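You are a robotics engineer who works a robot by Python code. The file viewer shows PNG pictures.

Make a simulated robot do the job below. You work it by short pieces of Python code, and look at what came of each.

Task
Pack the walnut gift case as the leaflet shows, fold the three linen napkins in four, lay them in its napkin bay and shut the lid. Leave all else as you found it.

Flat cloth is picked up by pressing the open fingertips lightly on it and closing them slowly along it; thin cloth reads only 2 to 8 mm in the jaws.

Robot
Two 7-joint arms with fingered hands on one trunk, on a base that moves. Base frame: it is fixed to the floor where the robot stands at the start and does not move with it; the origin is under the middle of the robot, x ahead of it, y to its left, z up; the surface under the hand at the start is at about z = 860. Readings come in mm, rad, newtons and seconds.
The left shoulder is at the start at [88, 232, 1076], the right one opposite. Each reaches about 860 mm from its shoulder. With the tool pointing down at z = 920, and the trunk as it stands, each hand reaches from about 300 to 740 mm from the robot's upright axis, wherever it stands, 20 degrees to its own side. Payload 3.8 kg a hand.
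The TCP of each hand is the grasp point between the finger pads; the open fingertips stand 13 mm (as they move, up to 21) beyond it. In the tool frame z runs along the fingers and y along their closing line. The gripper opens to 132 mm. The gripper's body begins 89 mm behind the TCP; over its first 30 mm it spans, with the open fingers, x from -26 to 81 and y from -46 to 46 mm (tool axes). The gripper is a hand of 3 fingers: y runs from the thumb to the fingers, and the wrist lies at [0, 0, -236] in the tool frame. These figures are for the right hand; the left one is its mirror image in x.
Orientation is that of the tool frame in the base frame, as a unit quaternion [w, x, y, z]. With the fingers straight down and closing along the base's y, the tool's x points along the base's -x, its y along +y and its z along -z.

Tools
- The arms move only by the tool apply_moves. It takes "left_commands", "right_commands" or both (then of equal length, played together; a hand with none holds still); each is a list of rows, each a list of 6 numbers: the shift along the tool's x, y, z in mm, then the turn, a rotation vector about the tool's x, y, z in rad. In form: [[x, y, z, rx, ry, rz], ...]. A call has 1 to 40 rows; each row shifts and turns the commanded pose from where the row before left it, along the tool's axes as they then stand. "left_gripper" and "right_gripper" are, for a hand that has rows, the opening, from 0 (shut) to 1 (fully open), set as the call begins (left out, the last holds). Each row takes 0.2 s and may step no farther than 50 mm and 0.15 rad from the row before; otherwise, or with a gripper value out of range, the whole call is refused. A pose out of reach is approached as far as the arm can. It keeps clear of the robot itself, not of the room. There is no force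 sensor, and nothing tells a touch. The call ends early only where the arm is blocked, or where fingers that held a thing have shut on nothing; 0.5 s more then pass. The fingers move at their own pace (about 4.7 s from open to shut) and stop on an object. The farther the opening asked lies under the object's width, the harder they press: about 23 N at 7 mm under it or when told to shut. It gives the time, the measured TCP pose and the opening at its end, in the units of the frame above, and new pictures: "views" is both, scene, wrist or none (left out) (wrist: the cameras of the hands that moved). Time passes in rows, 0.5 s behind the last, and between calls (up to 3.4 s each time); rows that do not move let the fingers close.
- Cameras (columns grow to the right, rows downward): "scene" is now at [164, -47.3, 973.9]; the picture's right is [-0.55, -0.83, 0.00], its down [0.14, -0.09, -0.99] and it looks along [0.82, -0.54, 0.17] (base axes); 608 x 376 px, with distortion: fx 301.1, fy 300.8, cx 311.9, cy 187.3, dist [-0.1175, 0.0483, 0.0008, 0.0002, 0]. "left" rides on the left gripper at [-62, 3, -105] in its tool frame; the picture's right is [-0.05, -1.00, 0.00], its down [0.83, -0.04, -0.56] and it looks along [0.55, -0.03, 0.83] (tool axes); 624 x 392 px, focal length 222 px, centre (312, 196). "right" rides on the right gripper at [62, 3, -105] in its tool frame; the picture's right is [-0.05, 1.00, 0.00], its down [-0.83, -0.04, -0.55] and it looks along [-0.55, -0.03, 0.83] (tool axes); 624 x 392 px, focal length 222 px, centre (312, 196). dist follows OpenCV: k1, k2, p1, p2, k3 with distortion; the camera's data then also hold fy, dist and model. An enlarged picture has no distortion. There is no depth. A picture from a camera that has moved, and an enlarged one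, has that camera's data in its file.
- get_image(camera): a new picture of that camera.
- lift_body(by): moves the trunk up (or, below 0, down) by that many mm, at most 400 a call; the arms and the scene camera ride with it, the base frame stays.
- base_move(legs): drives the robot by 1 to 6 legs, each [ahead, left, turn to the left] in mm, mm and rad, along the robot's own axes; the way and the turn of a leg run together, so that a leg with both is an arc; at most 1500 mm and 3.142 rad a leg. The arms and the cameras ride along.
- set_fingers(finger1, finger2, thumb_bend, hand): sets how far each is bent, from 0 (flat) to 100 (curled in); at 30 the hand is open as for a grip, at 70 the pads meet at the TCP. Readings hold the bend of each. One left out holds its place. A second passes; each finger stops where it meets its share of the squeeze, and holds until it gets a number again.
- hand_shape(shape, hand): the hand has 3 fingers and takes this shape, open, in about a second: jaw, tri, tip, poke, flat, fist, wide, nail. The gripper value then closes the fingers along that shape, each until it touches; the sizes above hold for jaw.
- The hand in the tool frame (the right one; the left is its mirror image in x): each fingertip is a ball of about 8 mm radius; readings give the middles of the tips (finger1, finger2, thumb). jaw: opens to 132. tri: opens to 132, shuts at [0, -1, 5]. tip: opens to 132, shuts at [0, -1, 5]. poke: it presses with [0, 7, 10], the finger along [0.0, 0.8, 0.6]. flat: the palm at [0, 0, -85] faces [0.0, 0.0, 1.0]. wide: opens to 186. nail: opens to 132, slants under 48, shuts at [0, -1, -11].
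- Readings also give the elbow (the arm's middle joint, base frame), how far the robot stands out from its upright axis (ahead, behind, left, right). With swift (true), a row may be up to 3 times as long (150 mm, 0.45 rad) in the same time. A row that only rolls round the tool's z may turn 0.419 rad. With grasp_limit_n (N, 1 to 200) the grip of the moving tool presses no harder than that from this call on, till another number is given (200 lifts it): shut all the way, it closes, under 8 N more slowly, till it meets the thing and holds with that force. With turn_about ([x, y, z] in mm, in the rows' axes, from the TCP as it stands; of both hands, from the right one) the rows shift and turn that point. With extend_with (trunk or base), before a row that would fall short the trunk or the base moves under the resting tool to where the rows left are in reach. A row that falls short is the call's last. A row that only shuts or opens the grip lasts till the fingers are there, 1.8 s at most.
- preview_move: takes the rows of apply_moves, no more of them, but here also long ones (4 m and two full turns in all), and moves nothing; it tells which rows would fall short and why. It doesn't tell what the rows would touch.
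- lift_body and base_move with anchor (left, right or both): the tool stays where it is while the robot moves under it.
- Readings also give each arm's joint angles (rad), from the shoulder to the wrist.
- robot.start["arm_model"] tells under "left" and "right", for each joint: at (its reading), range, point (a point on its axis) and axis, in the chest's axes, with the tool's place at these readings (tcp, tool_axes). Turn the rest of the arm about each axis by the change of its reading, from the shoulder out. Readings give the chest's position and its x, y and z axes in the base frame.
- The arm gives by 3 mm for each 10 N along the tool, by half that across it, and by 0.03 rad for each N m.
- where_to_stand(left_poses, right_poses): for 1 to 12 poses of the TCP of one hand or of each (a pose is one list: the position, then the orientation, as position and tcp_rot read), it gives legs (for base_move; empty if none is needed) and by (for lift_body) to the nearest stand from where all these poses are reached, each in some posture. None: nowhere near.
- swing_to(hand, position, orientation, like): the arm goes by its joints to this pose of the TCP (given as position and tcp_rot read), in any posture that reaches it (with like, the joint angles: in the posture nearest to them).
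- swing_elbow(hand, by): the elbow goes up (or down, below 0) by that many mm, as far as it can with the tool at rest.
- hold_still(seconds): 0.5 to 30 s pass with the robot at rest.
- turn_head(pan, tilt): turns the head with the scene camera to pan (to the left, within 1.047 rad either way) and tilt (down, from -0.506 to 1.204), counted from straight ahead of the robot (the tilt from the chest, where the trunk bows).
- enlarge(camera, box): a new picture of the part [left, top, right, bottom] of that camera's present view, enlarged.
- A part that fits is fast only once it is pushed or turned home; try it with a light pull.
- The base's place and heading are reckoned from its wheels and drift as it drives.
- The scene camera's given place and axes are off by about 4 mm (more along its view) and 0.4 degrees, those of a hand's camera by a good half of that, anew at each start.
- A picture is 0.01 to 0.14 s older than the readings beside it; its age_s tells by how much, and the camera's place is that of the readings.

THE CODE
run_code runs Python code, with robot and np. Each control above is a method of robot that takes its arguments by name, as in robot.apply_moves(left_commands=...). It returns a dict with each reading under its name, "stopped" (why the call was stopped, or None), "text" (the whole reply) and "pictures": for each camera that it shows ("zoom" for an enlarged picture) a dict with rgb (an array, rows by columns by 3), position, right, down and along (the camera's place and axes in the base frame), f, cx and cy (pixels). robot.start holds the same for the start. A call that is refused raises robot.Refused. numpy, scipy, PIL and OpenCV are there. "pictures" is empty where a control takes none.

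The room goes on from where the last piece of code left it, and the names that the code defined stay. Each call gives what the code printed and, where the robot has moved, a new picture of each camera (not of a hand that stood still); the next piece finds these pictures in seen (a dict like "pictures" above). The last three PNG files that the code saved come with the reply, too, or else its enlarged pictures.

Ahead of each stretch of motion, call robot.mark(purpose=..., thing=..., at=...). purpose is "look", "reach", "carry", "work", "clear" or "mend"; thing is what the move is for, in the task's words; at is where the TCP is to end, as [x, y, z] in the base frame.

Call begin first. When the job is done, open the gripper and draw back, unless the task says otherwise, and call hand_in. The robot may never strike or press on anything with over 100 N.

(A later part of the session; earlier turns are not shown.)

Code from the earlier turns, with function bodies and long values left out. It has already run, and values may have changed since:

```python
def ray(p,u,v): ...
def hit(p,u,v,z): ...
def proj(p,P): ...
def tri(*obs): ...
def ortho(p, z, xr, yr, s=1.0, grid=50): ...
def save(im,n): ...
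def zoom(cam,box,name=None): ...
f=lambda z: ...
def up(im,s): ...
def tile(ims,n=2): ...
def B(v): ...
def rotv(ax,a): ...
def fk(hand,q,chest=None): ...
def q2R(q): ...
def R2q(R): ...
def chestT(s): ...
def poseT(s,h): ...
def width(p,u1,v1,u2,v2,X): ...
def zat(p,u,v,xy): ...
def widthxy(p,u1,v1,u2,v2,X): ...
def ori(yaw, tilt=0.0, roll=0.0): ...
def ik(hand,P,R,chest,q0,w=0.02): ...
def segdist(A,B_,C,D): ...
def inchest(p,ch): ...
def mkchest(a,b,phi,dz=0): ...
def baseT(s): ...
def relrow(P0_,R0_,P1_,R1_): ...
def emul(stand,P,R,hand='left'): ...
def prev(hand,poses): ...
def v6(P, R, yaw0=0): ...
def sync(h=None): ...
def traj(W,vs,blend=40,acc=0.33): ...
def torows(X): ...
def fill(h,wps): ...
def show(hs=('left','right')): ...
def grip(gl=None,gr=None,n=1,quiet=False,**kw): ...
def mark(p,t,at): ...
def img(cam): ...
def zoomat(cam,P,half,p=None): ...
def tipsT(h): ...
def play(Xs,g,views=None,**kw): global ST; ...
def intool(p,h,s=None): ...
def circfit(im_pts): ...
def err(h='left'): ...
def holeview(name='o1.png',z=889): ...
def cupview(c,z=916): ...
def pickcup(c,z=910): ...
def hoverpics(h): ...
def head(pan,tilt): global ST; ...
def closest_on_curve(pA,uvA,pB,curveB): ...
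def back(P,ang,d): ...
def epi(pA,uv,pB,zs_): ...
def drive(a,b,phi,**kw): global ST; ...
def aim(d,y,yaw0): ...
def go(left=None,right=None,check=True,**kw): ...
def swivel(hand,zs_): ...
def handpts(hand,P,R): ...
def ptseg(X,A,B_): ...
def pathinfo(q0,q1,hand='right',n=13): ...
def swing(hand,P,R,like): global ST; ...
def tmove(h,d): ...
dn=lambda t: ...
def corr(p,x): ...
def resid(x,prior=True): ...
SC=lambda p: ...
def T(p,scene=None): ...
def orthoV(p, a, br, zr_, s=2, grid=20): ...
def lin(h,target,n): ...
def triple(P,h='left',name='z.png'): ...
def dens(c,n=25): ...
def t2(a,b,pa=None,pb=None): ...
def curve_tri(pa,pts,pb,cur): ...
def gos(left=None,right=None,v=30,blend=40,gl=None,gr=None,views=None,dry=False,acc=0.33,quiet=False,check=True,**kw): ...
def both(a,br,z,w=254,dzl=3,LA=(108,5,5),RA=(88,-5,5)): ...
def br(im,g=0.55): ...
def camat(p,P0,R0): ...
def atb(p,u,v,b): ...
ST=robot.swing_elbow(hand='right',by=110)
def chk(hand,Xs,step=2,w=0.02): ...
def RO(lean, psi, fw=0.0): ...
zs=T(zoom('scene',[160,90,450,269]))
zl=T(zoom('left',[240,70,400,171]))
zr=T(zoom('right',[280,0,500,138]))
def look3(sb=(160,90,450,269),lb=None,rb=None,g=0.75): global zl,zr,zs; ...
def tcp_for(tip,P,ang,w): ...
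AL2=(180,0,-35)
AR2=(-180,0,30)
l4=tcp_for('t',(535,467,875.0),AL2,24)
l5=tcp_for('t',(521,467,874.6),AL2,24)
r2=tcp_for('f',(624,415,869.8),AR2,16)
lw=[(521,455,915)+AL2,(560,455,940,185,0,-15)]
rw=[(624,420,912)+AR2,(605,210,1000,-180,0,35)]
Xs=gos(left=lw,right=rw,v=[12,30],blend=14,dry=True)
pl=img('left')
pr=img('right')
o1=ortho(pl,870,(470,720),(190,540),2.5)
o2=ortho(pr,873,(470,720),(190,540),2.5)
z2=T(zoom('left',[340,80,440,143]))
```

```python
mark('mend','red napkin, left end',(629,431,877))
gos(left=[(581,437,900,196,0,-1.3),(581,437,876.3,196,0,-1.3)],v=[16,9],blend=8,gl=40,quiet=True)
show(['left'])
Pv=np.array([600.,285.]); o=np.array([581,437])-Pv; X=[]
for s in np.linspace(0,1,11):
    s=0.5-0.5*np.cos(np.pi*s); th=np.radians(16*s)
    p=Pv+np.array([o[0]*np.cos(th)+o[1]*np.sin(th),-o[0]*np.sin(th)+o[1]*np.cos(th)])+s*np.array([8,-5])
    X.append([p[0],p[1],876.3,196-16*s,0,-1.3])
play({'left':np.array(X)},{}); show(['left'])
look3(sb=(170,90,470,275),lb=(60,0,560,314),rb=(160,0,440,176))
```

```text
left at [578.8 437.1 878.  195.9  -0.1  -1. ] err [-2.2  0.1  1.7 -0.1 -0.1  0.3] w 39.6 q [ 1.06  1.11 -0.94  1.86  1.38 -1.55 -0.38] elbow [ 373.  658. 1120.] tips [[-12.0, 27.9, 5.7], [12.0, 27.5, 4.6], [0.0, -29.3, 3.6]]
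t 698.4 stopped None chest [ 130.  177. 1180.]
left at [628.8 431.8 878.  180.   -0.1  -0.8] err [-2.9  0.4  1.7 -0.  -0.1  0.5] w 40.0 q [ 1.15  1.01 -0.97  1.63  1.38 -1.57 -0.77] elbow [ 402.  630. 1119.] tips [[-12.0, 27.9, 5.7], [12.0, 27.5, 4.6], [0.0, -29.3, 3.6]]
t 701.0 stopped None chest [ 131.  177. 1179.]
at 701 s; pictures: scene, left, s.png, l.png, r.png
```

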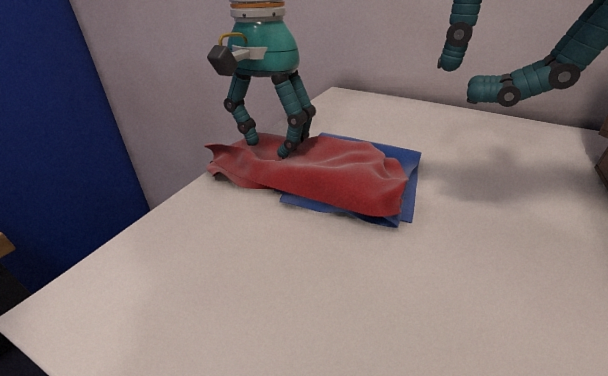

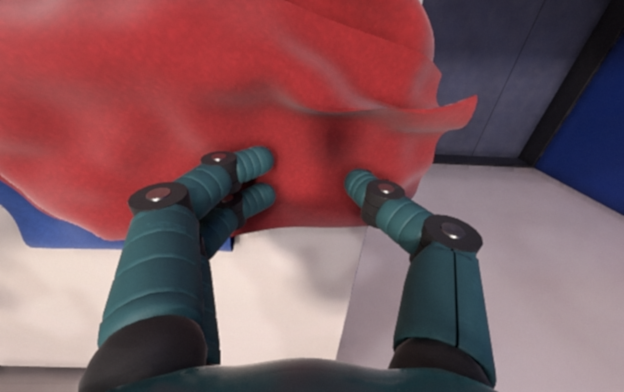

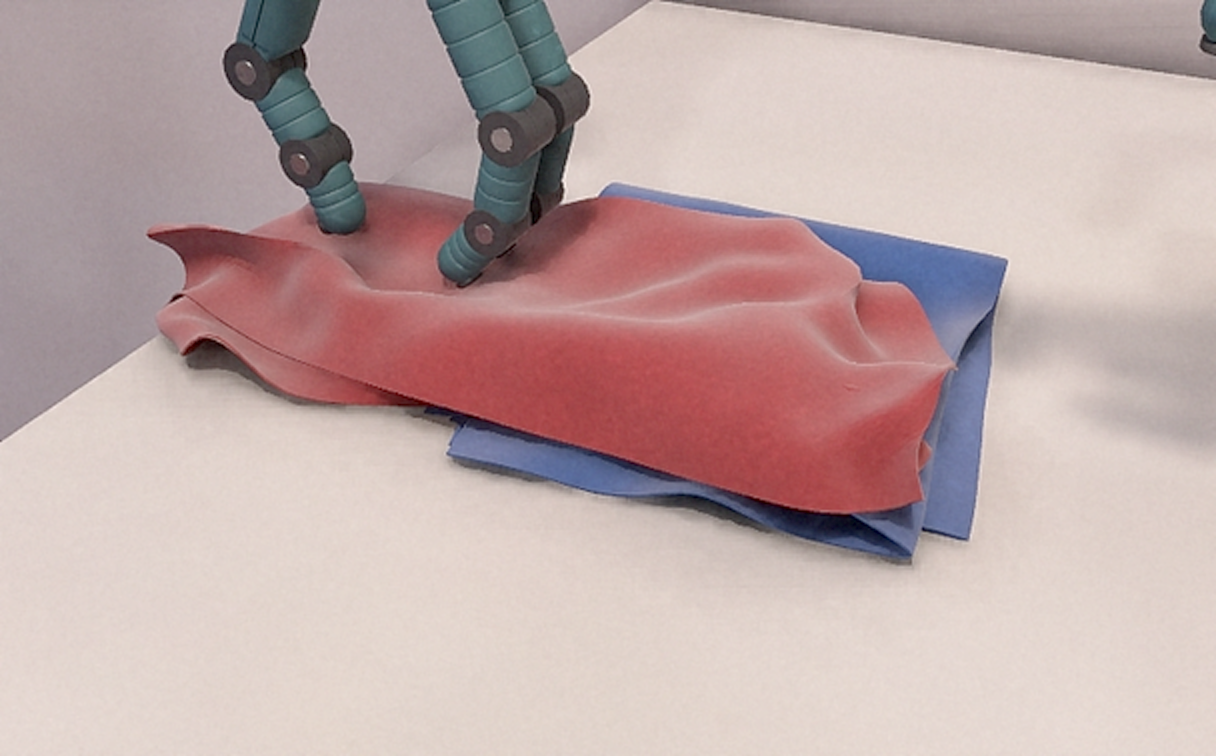

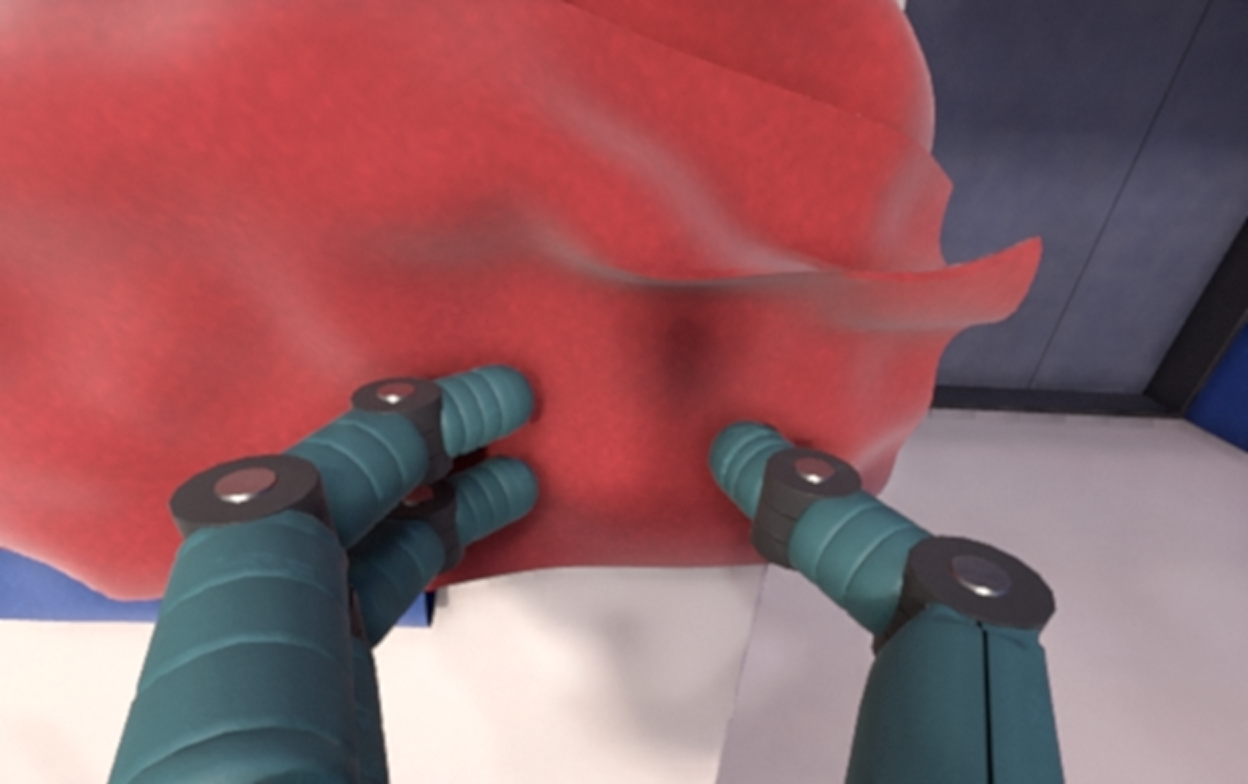

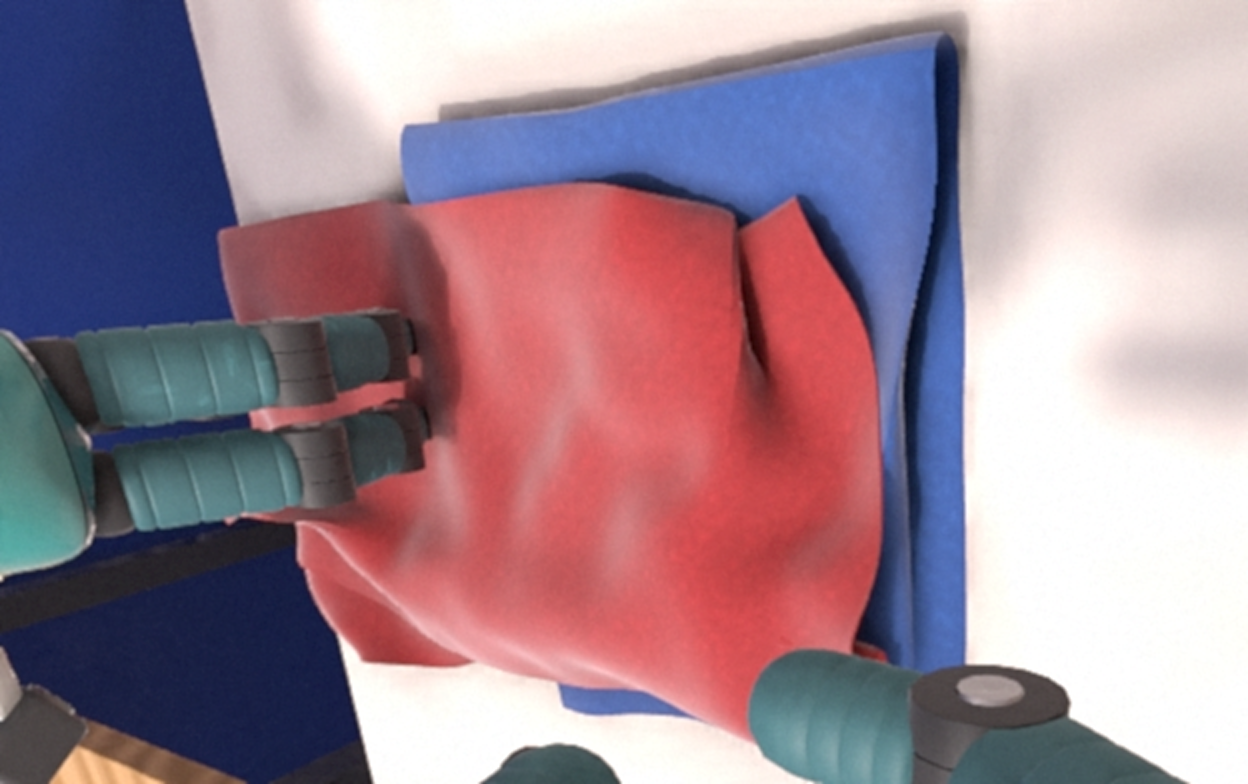

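```python
pl=img('left'); pr=img('right'); ps=img('scene')
o1=ortho(pl,868,(500,720),(190,540),2.5); o2=ortho(pr,873,(500,720),(190,540),2.5)
save(tile([br(o1,0.8),br(o2,0.9)],1),'o.png')
print('crest',t2((148,233),(1040,238),zs,zl),'D?',t2((172,297),(952,186),zs,zl))
print('fold end',t2((903,284),(797,198),zs,zr),'pleat',t2((860,272),(735,213),zs,zr),'low corner',t2((184,354),(360,660),zs,zr))
print('blue',t2((610,184),(404,128),zs,zr),t2((1006,260),(943,35),zs,zr))
z1=T(zoom('scene',[195,125,285,200])); save(br(up(z1['rgb'],2),0.7),'s.png')
z2=T(zoom('left',[300,0,520,138])); save(br(up(z2['rgb'],2),0.8),'l.png')
```

```text
crest (array([580.29, 504.57, 876.28]), [1.6, 1.6]) D? (array([574.67, 495.04, 857.07]), [0.8, 0.8])
fold end (array([669.29, 270.49, 869.1 ]), [0.8, 0.8]) pleat (array([667.39, 284.4 , 871.07]), [0.7, 0.7]) low corner (array([535.87, 453.39, 869.3 ]), [0.3, 0.3])
blue (array([689.78, 384.02, 871.17]), [2.0, 2.0]) (array([691.76, 241.38, 872.63]), [2.4, 2.4])
at 701 s; pictures: o.png, s.png, l.png
```

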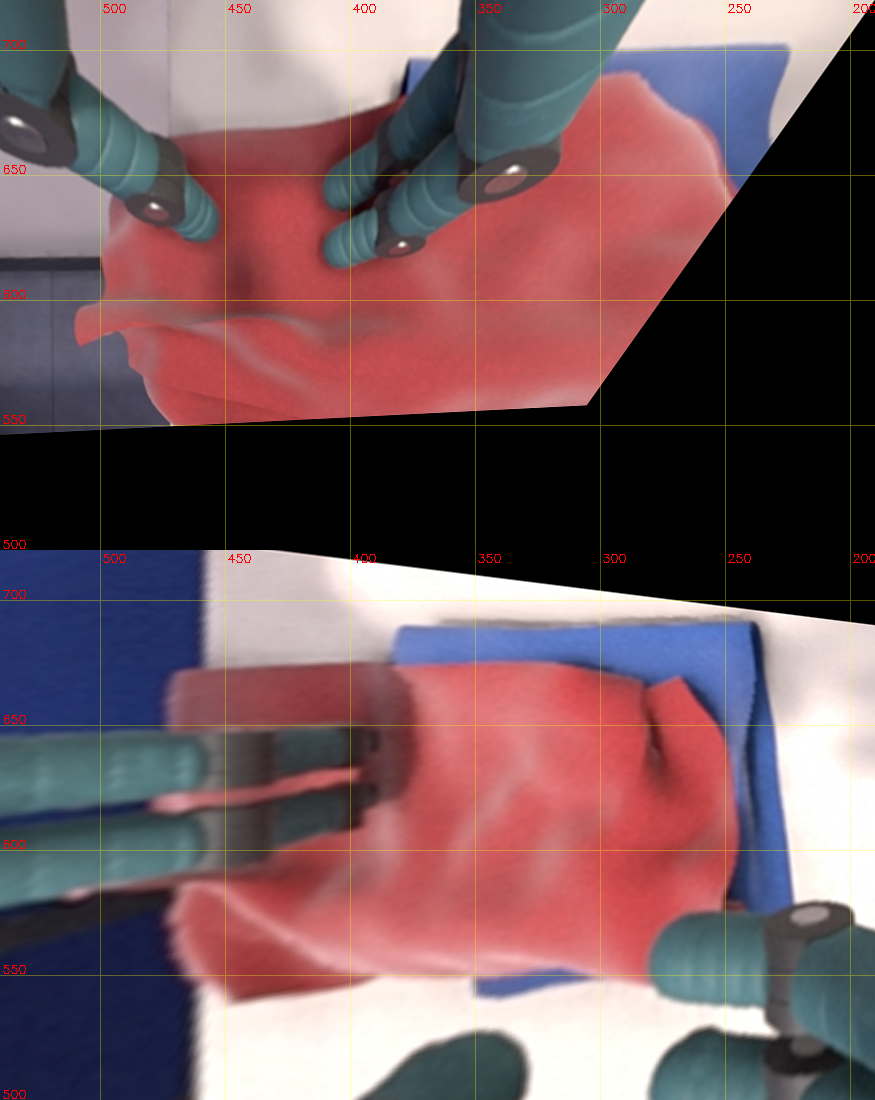

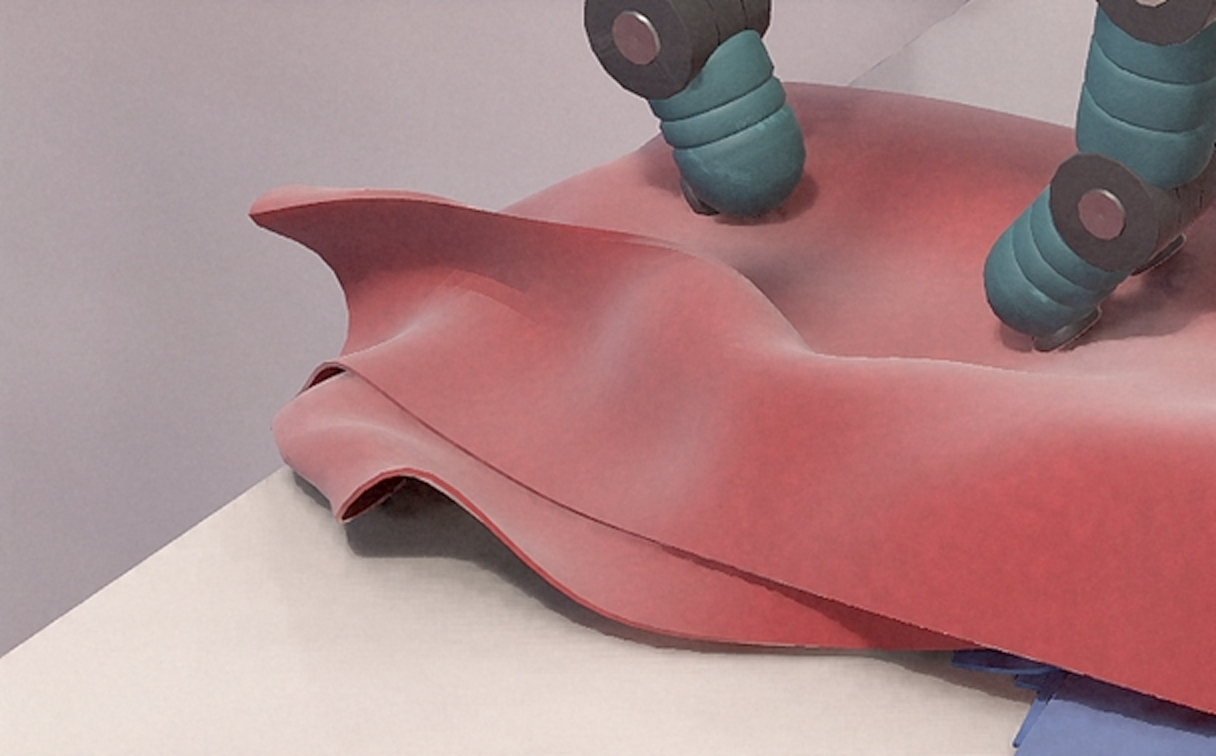

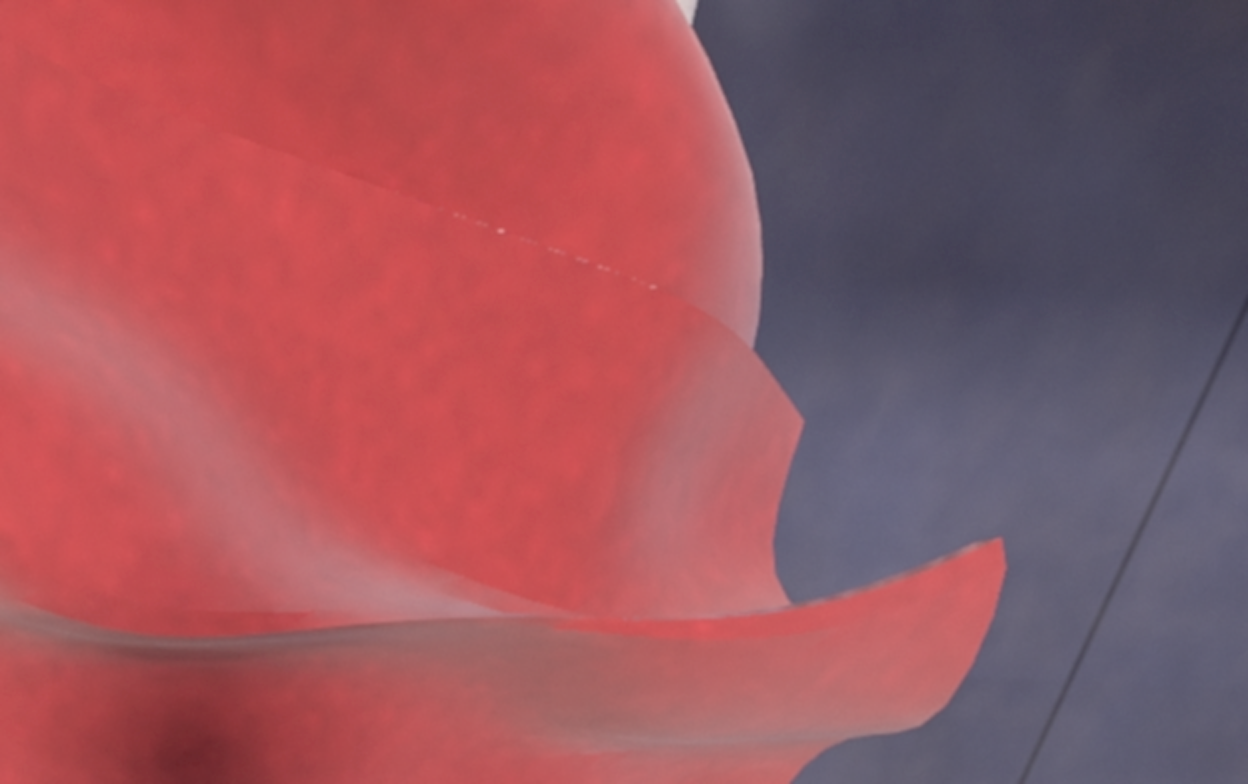

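```python
AL3=(180,0,-26)
w=[(629,433,896,180,0,-6),tcp_for('t',(594,455,906),AL3,40),tcp_for('t',(585,456,892),AL3,40),tcp_for('t',(567,457,879),AL3,40),tcp_for('t',(558,458,877.8),AL3,40)]
print(np.round(w))
mark('work','red napkin, pinch ridge at the corner',w[-1])
gos(left=w,v=[10,14,8,6,6],blend=6)
print(tipsT('left').round(1))
look3(sb=(185,120,305,200),lb=(230,60,490,223),rb=(160,0,440,176))
```

```text
[[629. 433. 896. 180.   0.  -6.]
 [594. 432. 922. 180.   0. -26.]
 [585. 433. 908. 180.   0. -26.]
 [567. 434. 895. 180.   0. -26.]
 [558. 435. 894. 180.   0. -26.]]
left at [555.7 435.3 893.3 180.1  -0.2 -25.6] err [-2.3  0.7 -0.4  0.1 -0.2  0.4] w 40.0 q [ 0.81  1.29 -0.72  1.87  1.74 -1.26 -0.95] elbow [ 307.  703. 1122.] tips [[-12.0, 27.9, 5.7], [12.0, 27.5, 4.6], [-0.3, -30.1, 4.1]]
t 704.7 stopped None chest [ 131.  177. 1179.]
[[543.8 407.6 900.2]
 [567.8 408.5 901. ]
 [555.4 460.7 876.6]]
at 705 s; pictures: scene, left, s.png, l.png, r.png
```

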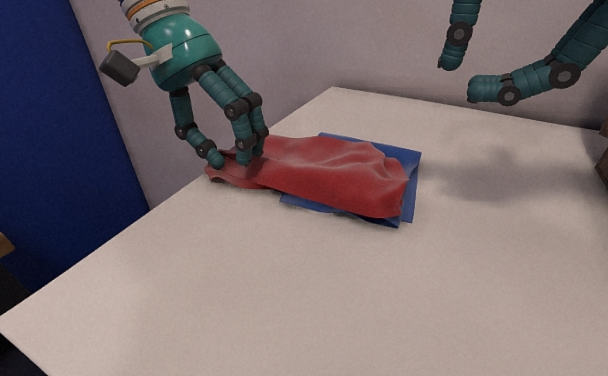

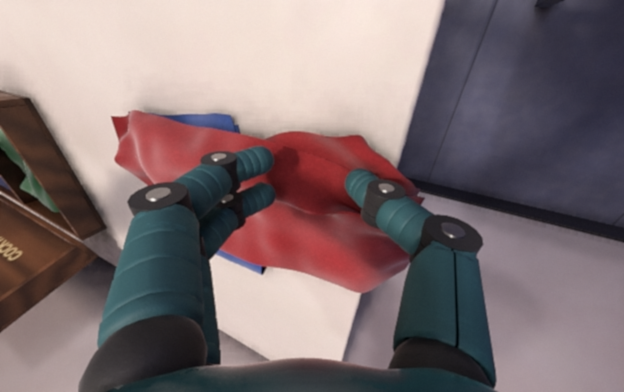

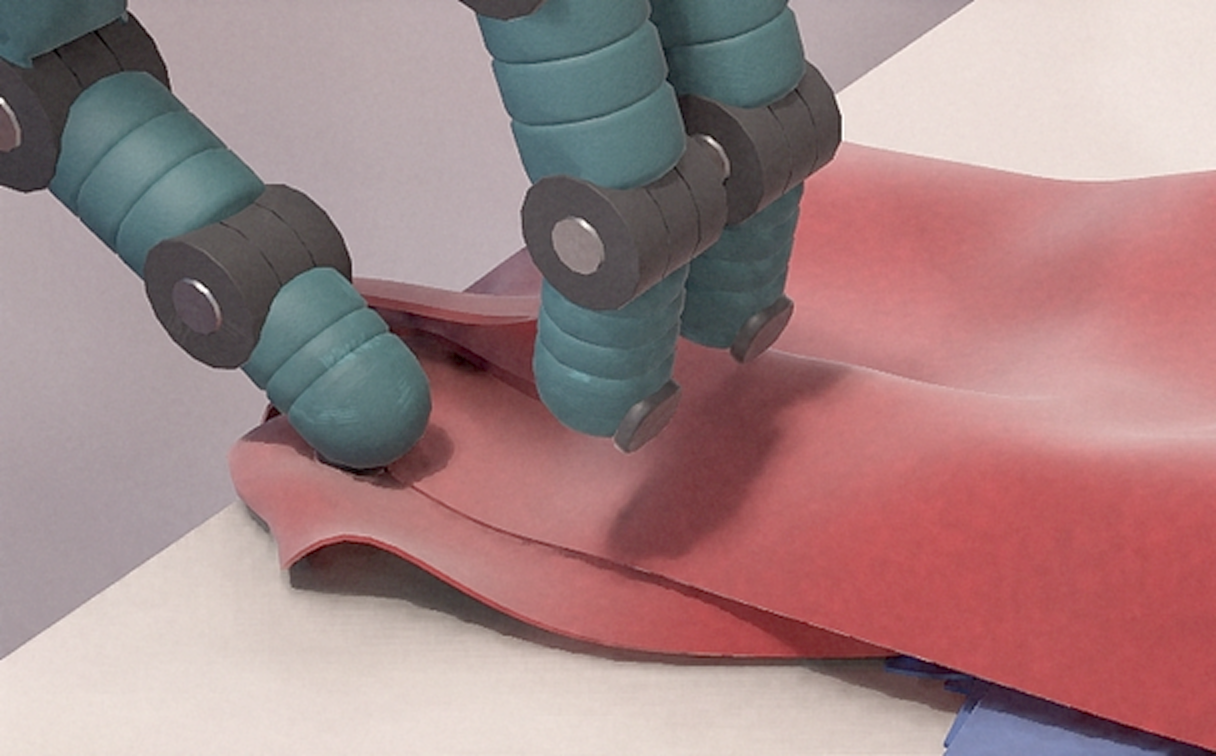

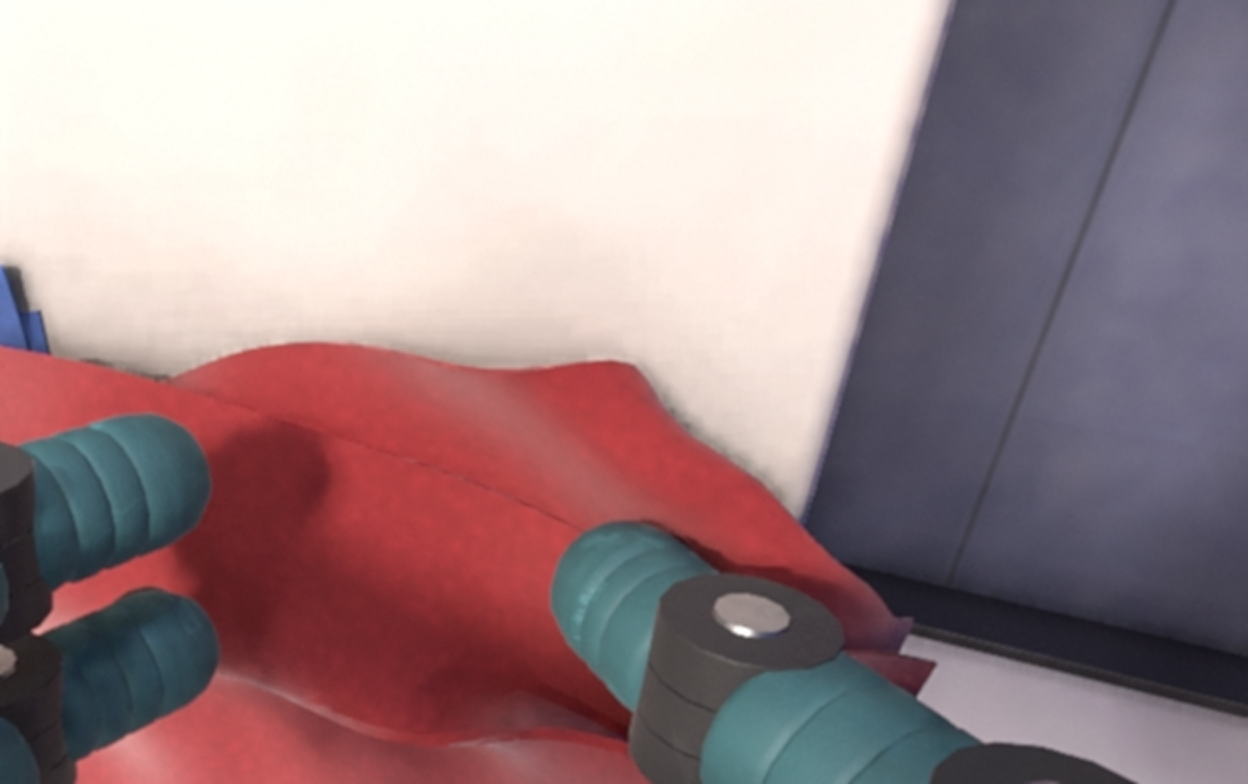

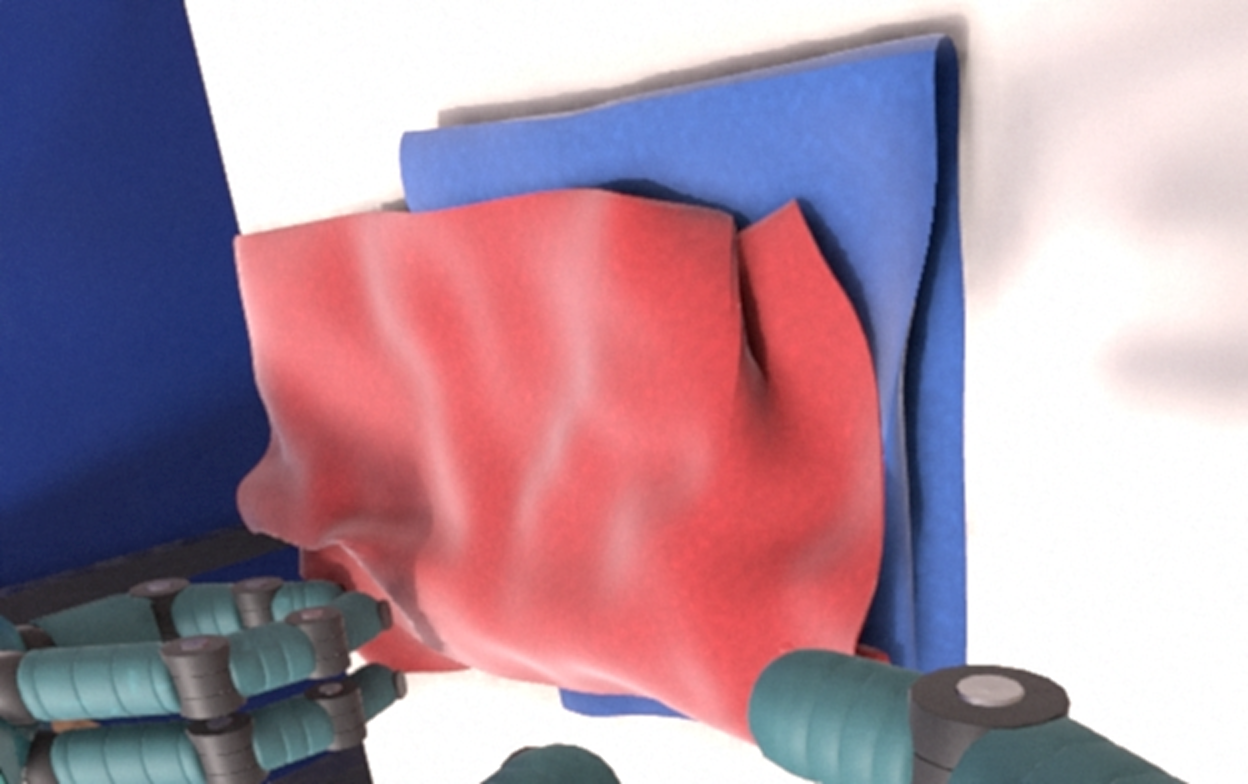

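```python
cl=[(640,742),(560,738),(440,742),(380,735),(290,700),(215,672)]
curve_tri(zs,[(380,298),(450,318),(520,322),(790,354),(860,368)],zl,cl)
ch=[(585,525),(500,492),(380,450),(280,415),(175,382)]
curve_tri(zs,[(410,485),(490,525),(600,558),(750,608)],zl,ch)
print('low corner',t2((285,568),(632,365),zs,zl))
print('far foot',[hit(zr,u/2,v/2,866).round(0) for u,v in [(290,480),(350,500),(420,510)]],'far edge',[hit(zr,u/2,v/2,868).round(0) for u,v in [(238,238),(370,212),(590,188)]])
print('far edge L',[hit(img('left'),u,v,866).round(0) for u,v in [(362,291),(320,280),(275,268)]])
```

```text
(380, 298) [569. 467. 884.] 2.0
(450, 318) [578. 465. 876.] 0.2
(520, 322) [581. 456. 875.] 0.1
(790, 354) [593. 420. 874.] 0.0
(860, 368) [589. 406. 877.] 0.0
(410, 485) [553. 452. 868.] 1.3
(490, 525) [558. 446. 859.] 0.0
(600, 558) [553. 423. 863.] 0.0
(750, 608) [550. 398. 865.] 0.1
low corner (array([532.06, 454.22, 866.62]), [1.6, 1.6])
far foot [array([598., 474., 866.]), array([594., 443., 866.]), array([594., 408., 866.])] far edge [array([669., 466., 868.]), array([673., 403., 868.]), array([674., 325., 868.])]
far edge L [array([663., 477., 866.]), array([673., 439., 866.]), array([685., 389., 866.])]
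at 705 s; pictures: none, as the robot has not moved
```

```python
A4=(250,0,-0.9); p0=np.array([590.5,448.7]); p1=p0-15*np.array([0.94,-0.342])
mark('work','red napkin, pinch ridge at the corner',(p1[0],p1[1],876))
Xs=gos(left=[(560,438,908,190,0,-20),(588,448,908,246,0,-2),(*p0,895)+A4,(*p0,876.3)+A4],v=[12,22,12,8],blend=8,dry=True); chk('left',Xs['left'],5)
gos(left=[(560,438,908,190,0,-20),(588,448,908,246,0,-2),(*p0,895)+A4,(*p0,876.3)+A4],v=[12,22,12,8],blend=8,gl=36)
print(tipsT('left').round(1))
look3(sb=(185,120,305,200),lb=(190,60,450,223),rb=(160,0,440,176))
```

```text
23 rows: every row is in reach
left 
[558. 435. 894. 180.   0. -26.] [ 0.81  1.28 -0.72  1.86  1.74 -1.26 -0.96] 0.0 elbow [ 308.  702. 1121.] leaf 734
[560. 438. 907. 189.  -0. -20.] [ 0.86  1.31 -0.73  1.94  1.64 -1.29 -0.68] 0.0 elbow [ 311.  703. 1134.] leaf 734
[570. 441. 908. 209.  -2. -14.] [ 0.93  1.28 -0.78  1.96  1.52 -1.36 -0.24] 0.0 elbow [ 326.  695. 1135.] leaf 736
[580. 445. 908. 230.  -2.  -7.] [ 1.01  1.21 -0.83  1.93  1.43 -1.49  0.18] 0.0 elbow [ 350.  679. 1132.] leaf 728
[590. 448. 899. 249.  -0.  -1.] [ 1.07  1.12 -0.88  1.84  1.38 -1.6   0.5 ] 0.0 elbow [ 372.  661. 1125.] leaf 717
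[590. 449. 876. 250.   0.  -1.] [ 1.04  1.1  -0.9   1.82  1.35 -1.57  0.52] 0.0 elbow [ 372.  658. 1114.] leaf 717
left at [587.8 448.9 877.8 250.1   0.1  -0.7] err [-2.7  0.2  1.5  0.1  0.1  0.2] w 37.7 q [ 1.05  1.11 -0.92  1.82  1.36 -1.57  0.52] elbow [ 371.  659. 1119.] tips [[-11.9, 26.7, 5.3], [11.4, 26.4, 5.3], [-0.2, -27.1, 4.2]]
t 709.8 stopped None chest [ 130.  177. 1180.]
[[608.9 428.6 872.8]
 [616.5 450.6 872.8]
 [562.3 457.9 873.3]]
at 710 s; pictures: scene, left, s.png, l.png, r.png
```

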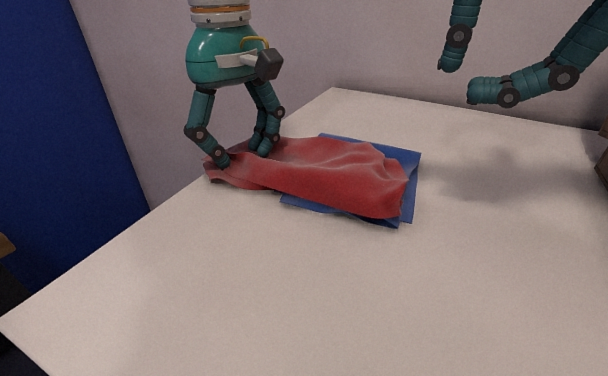

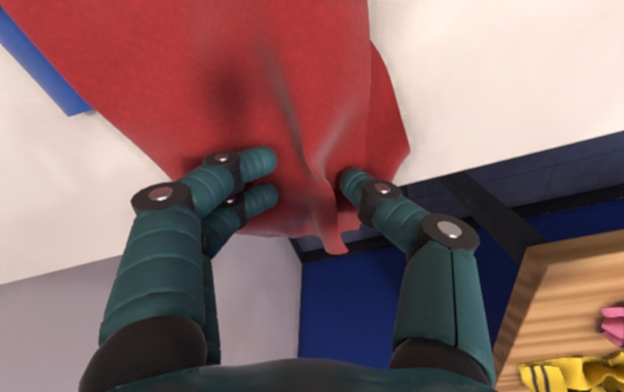

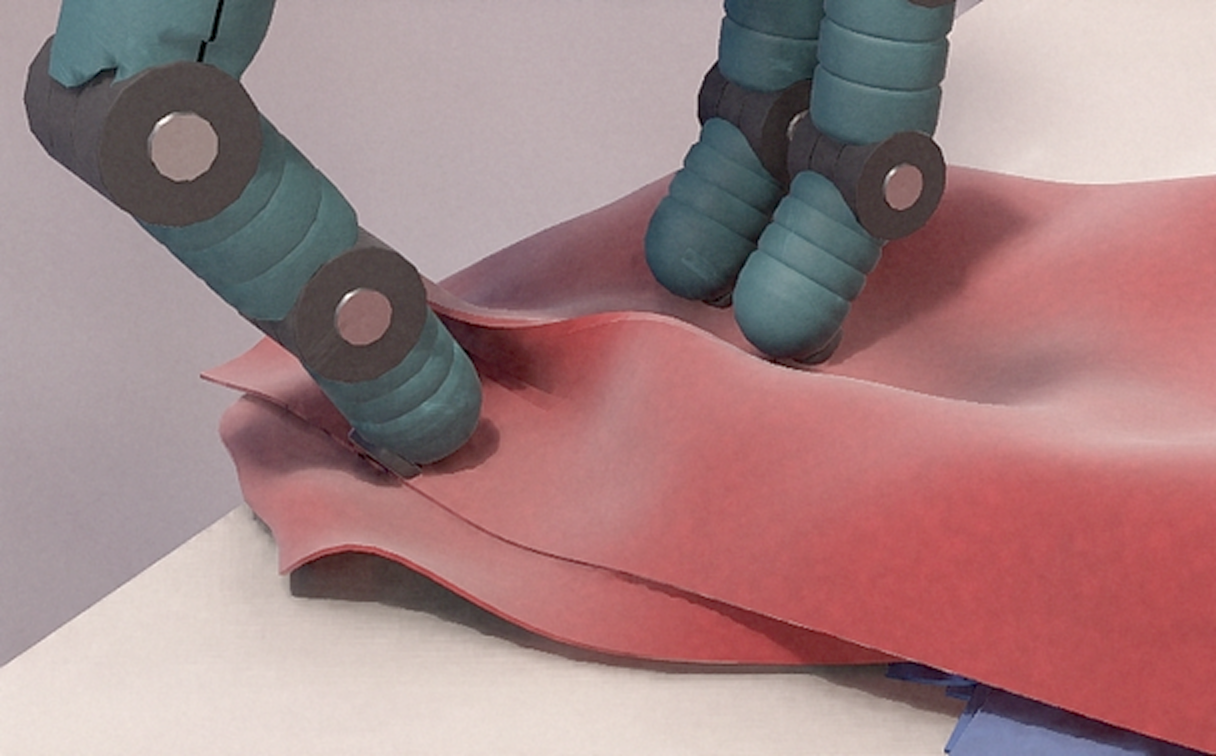

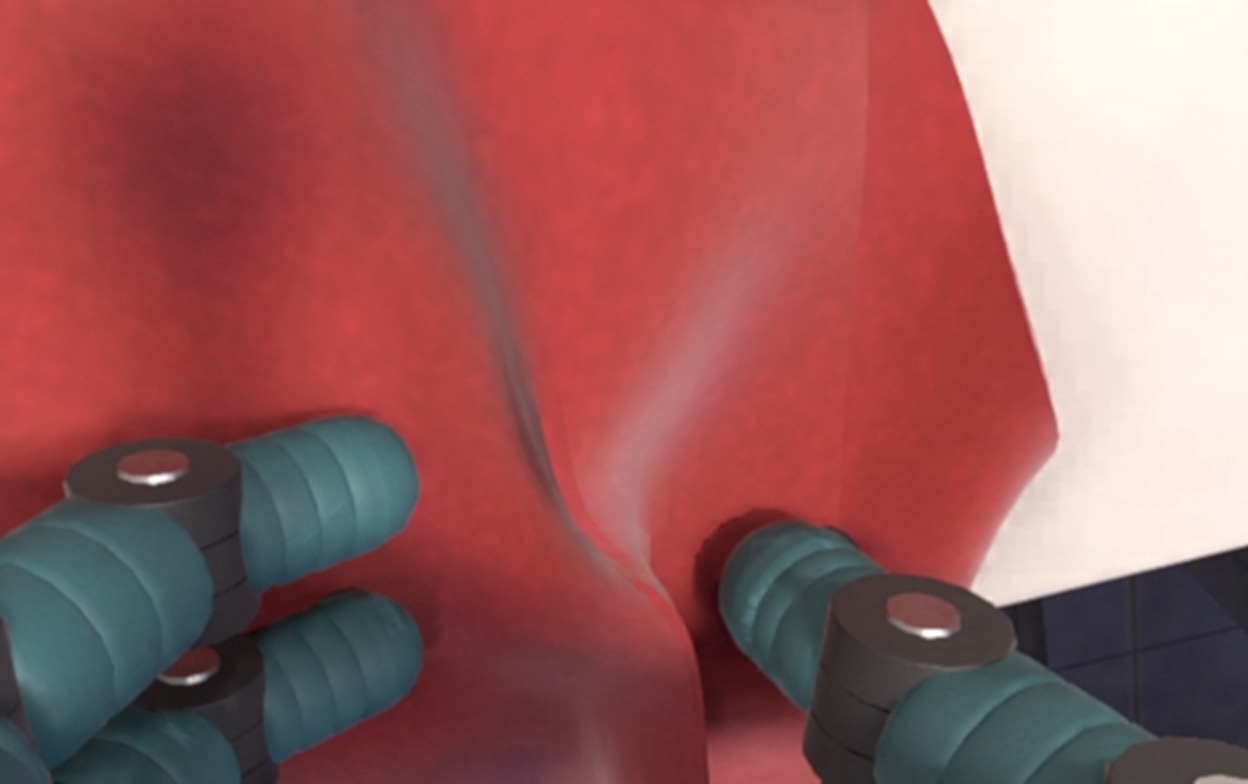

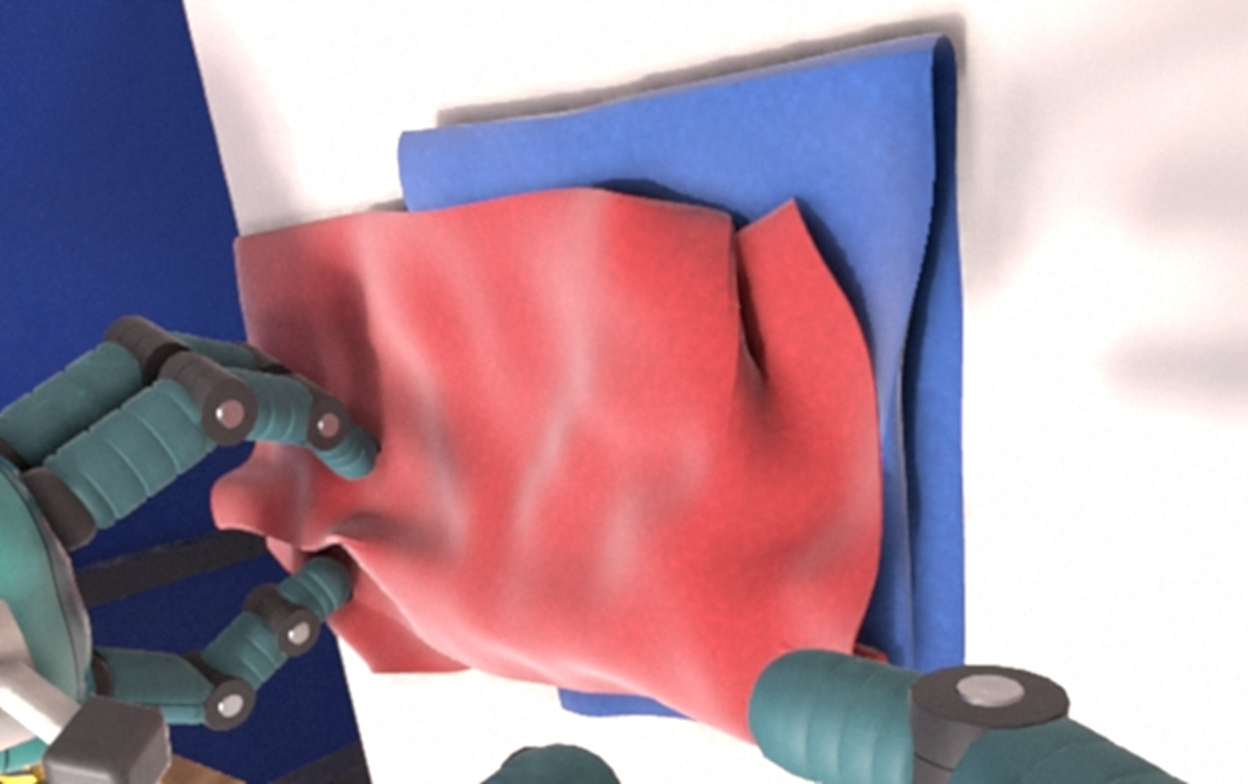

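```python
play({'left':lin('left',(*p1,876.1)+A4,6)},{'left':67}); show(['left']); print(tipsT('left').round(1))
look3(sb=(185,120,305,200),lb=(190,60,450,223),rb=(160,0,440,176))
```

```text
left at [573.8 453.8 876.9 250.1  -0.   -0.6] err [-2.6 -0.   0.8  0.1 -0.   0.3] w 40.3 q [ 1.02  1.15 -0.91  1.88  1.36 -1.56  0.54] elbow [ 361.  668. 1121.] tips [[-12.4, 24.2, 3.7], [11.7, 23.8, 3.9], [0.0, -28.9, 3.0]]
t 711.8 stopped None chest [ 130.  177. 1180.]
[[592.3 433.9 873.5]
 [600.1 456.7 873.3]
 [546.6 463.6 873.6]]
at 712 s; pictures: scene, left, s.png, l.png, r.png
```

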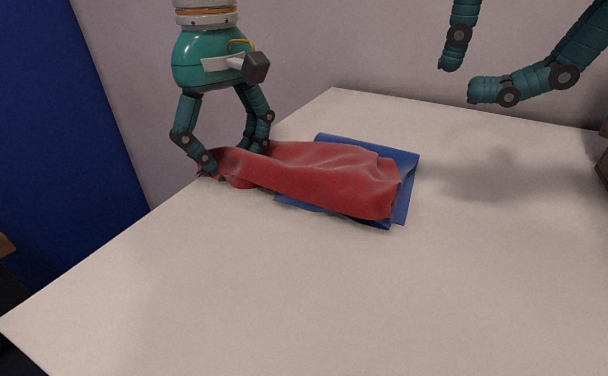

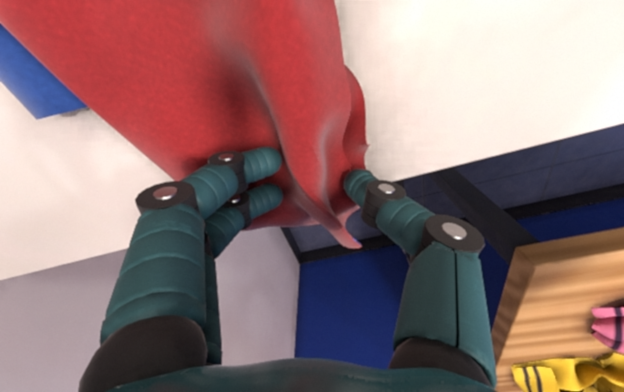

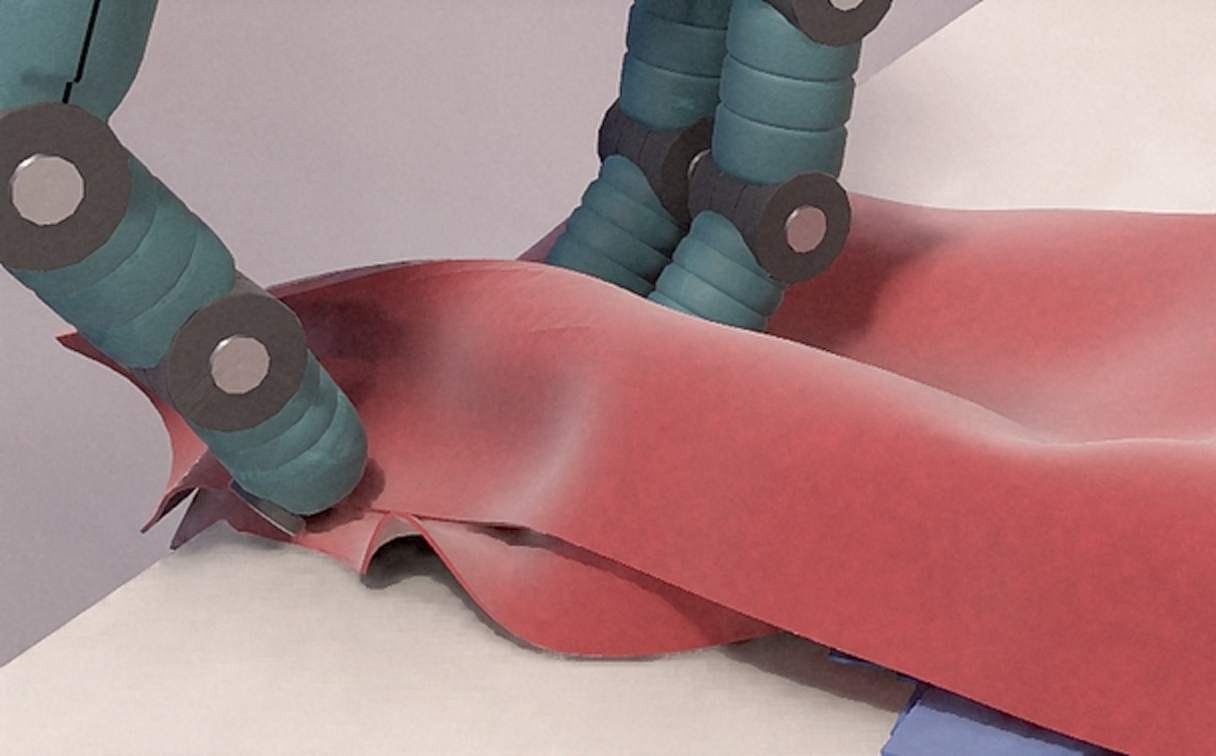

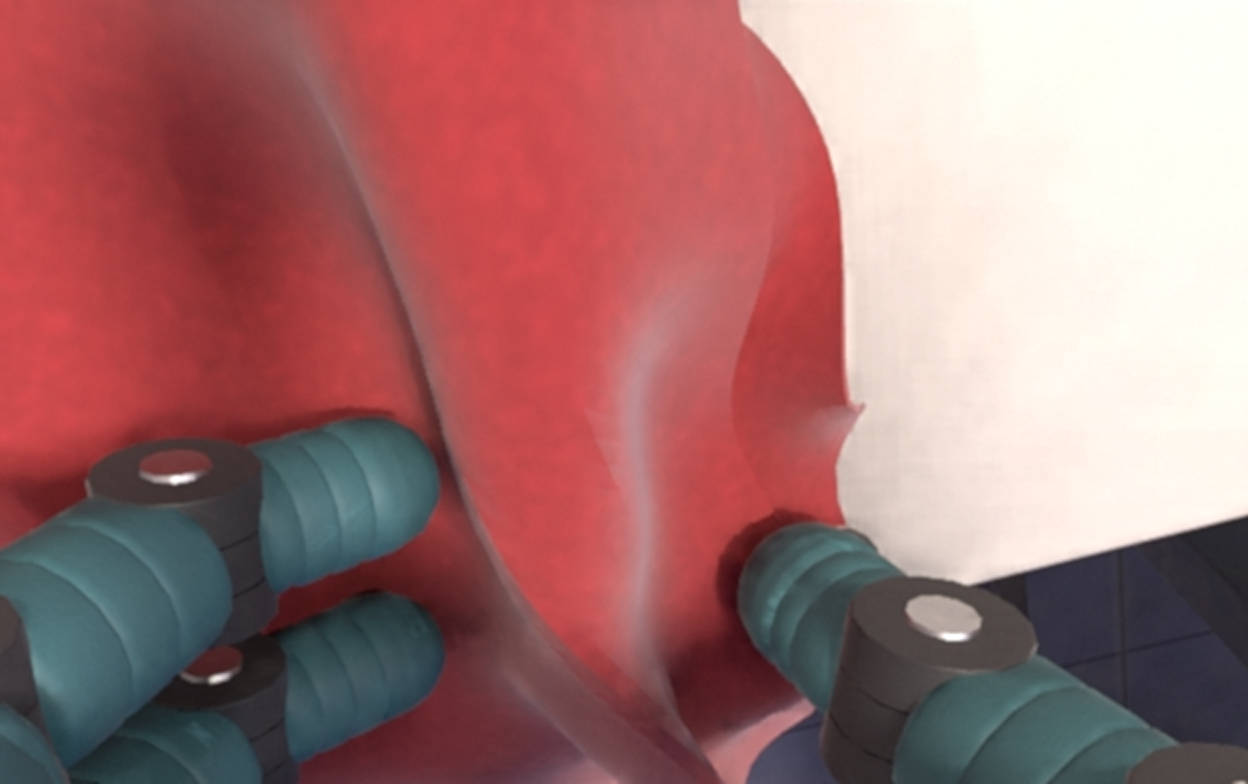

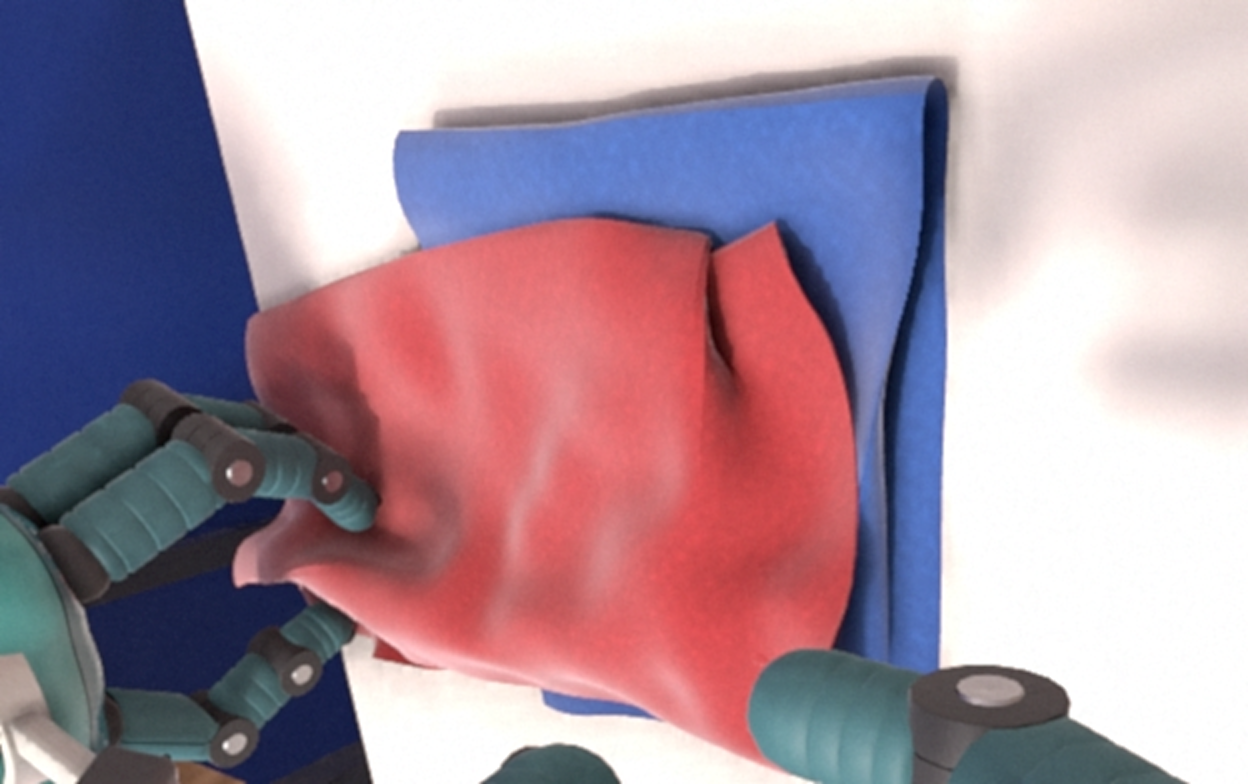

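```python
mark('mend','red napkin, pinch ridge at the corner',(p1[0]+6,p1[1]-2,877.5))
play({'left':lin('left',(p1[0]+6,p1[1]-2,877.4)+A4,5)},{}); show(['left']); print(tipsT('left').round(1)); print(ST['text'][:600])
look3(sb=(185,120,305,200),lb=(170,60,470,248),rb=(160,0,440,176))
```

```text
left at [579.4 451.9 877.8 250.1  -0.   -0.6] err [-3.   0.1  0.4  0.1 -0.   0.3] w 36.3 q [ 1.03  1.13 -0.91  1.86  1.36 -1.56  0.53] elbow [ 366.  664. 1120.] tips [[-12.2, 23.9, 5.0], [12.4, 23.0, 5.2], [-0.3, -29.7, 4.3]]
t 713.6 stopped None chest [ 130.  177. 1180.]
[[597.8 432.3 873.1]
 [605.3 455.7 872.8]
 [551.4 461.7 873.2]]
t: 713.6
left_position: [707.7, 197.7, 877.8]
left_tcp_rot: [0.005, 0.914, 0.405, 0.002]
left_width: 36.3
left_shape: tip
left_bend: [61.0, 61.0, 57.0]
left_fingertips: [[-12.2, 23.9, 5.0], [12.4, 23.0, 5.2], [-0.3, -29.7, 4.3]]
left_joint angles: [1.035, 1.131, -0.909, 1.857, 1.363, -1.564, 0.534]
left_elbow: [590.9, 475.0, 1120.0]
right_position: [639.9, -34.8, 1000.7]
right_tcp_rot: [-0.297, 0.935, -0.186, 0.062]
right_width: 15.5
right_shape: jaw
right_bend: [65.0, 65.0, 65.0]
right_fingertips: [[11.6, 15.7, 4.8], [-12.0, 15.7, 5.4], [0.4, -17.2, 3.9]]
right_joint angles: [1.983, 0.867, -1
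at 714 s; pictures: scene, left, s.png, l.png, r.png
```

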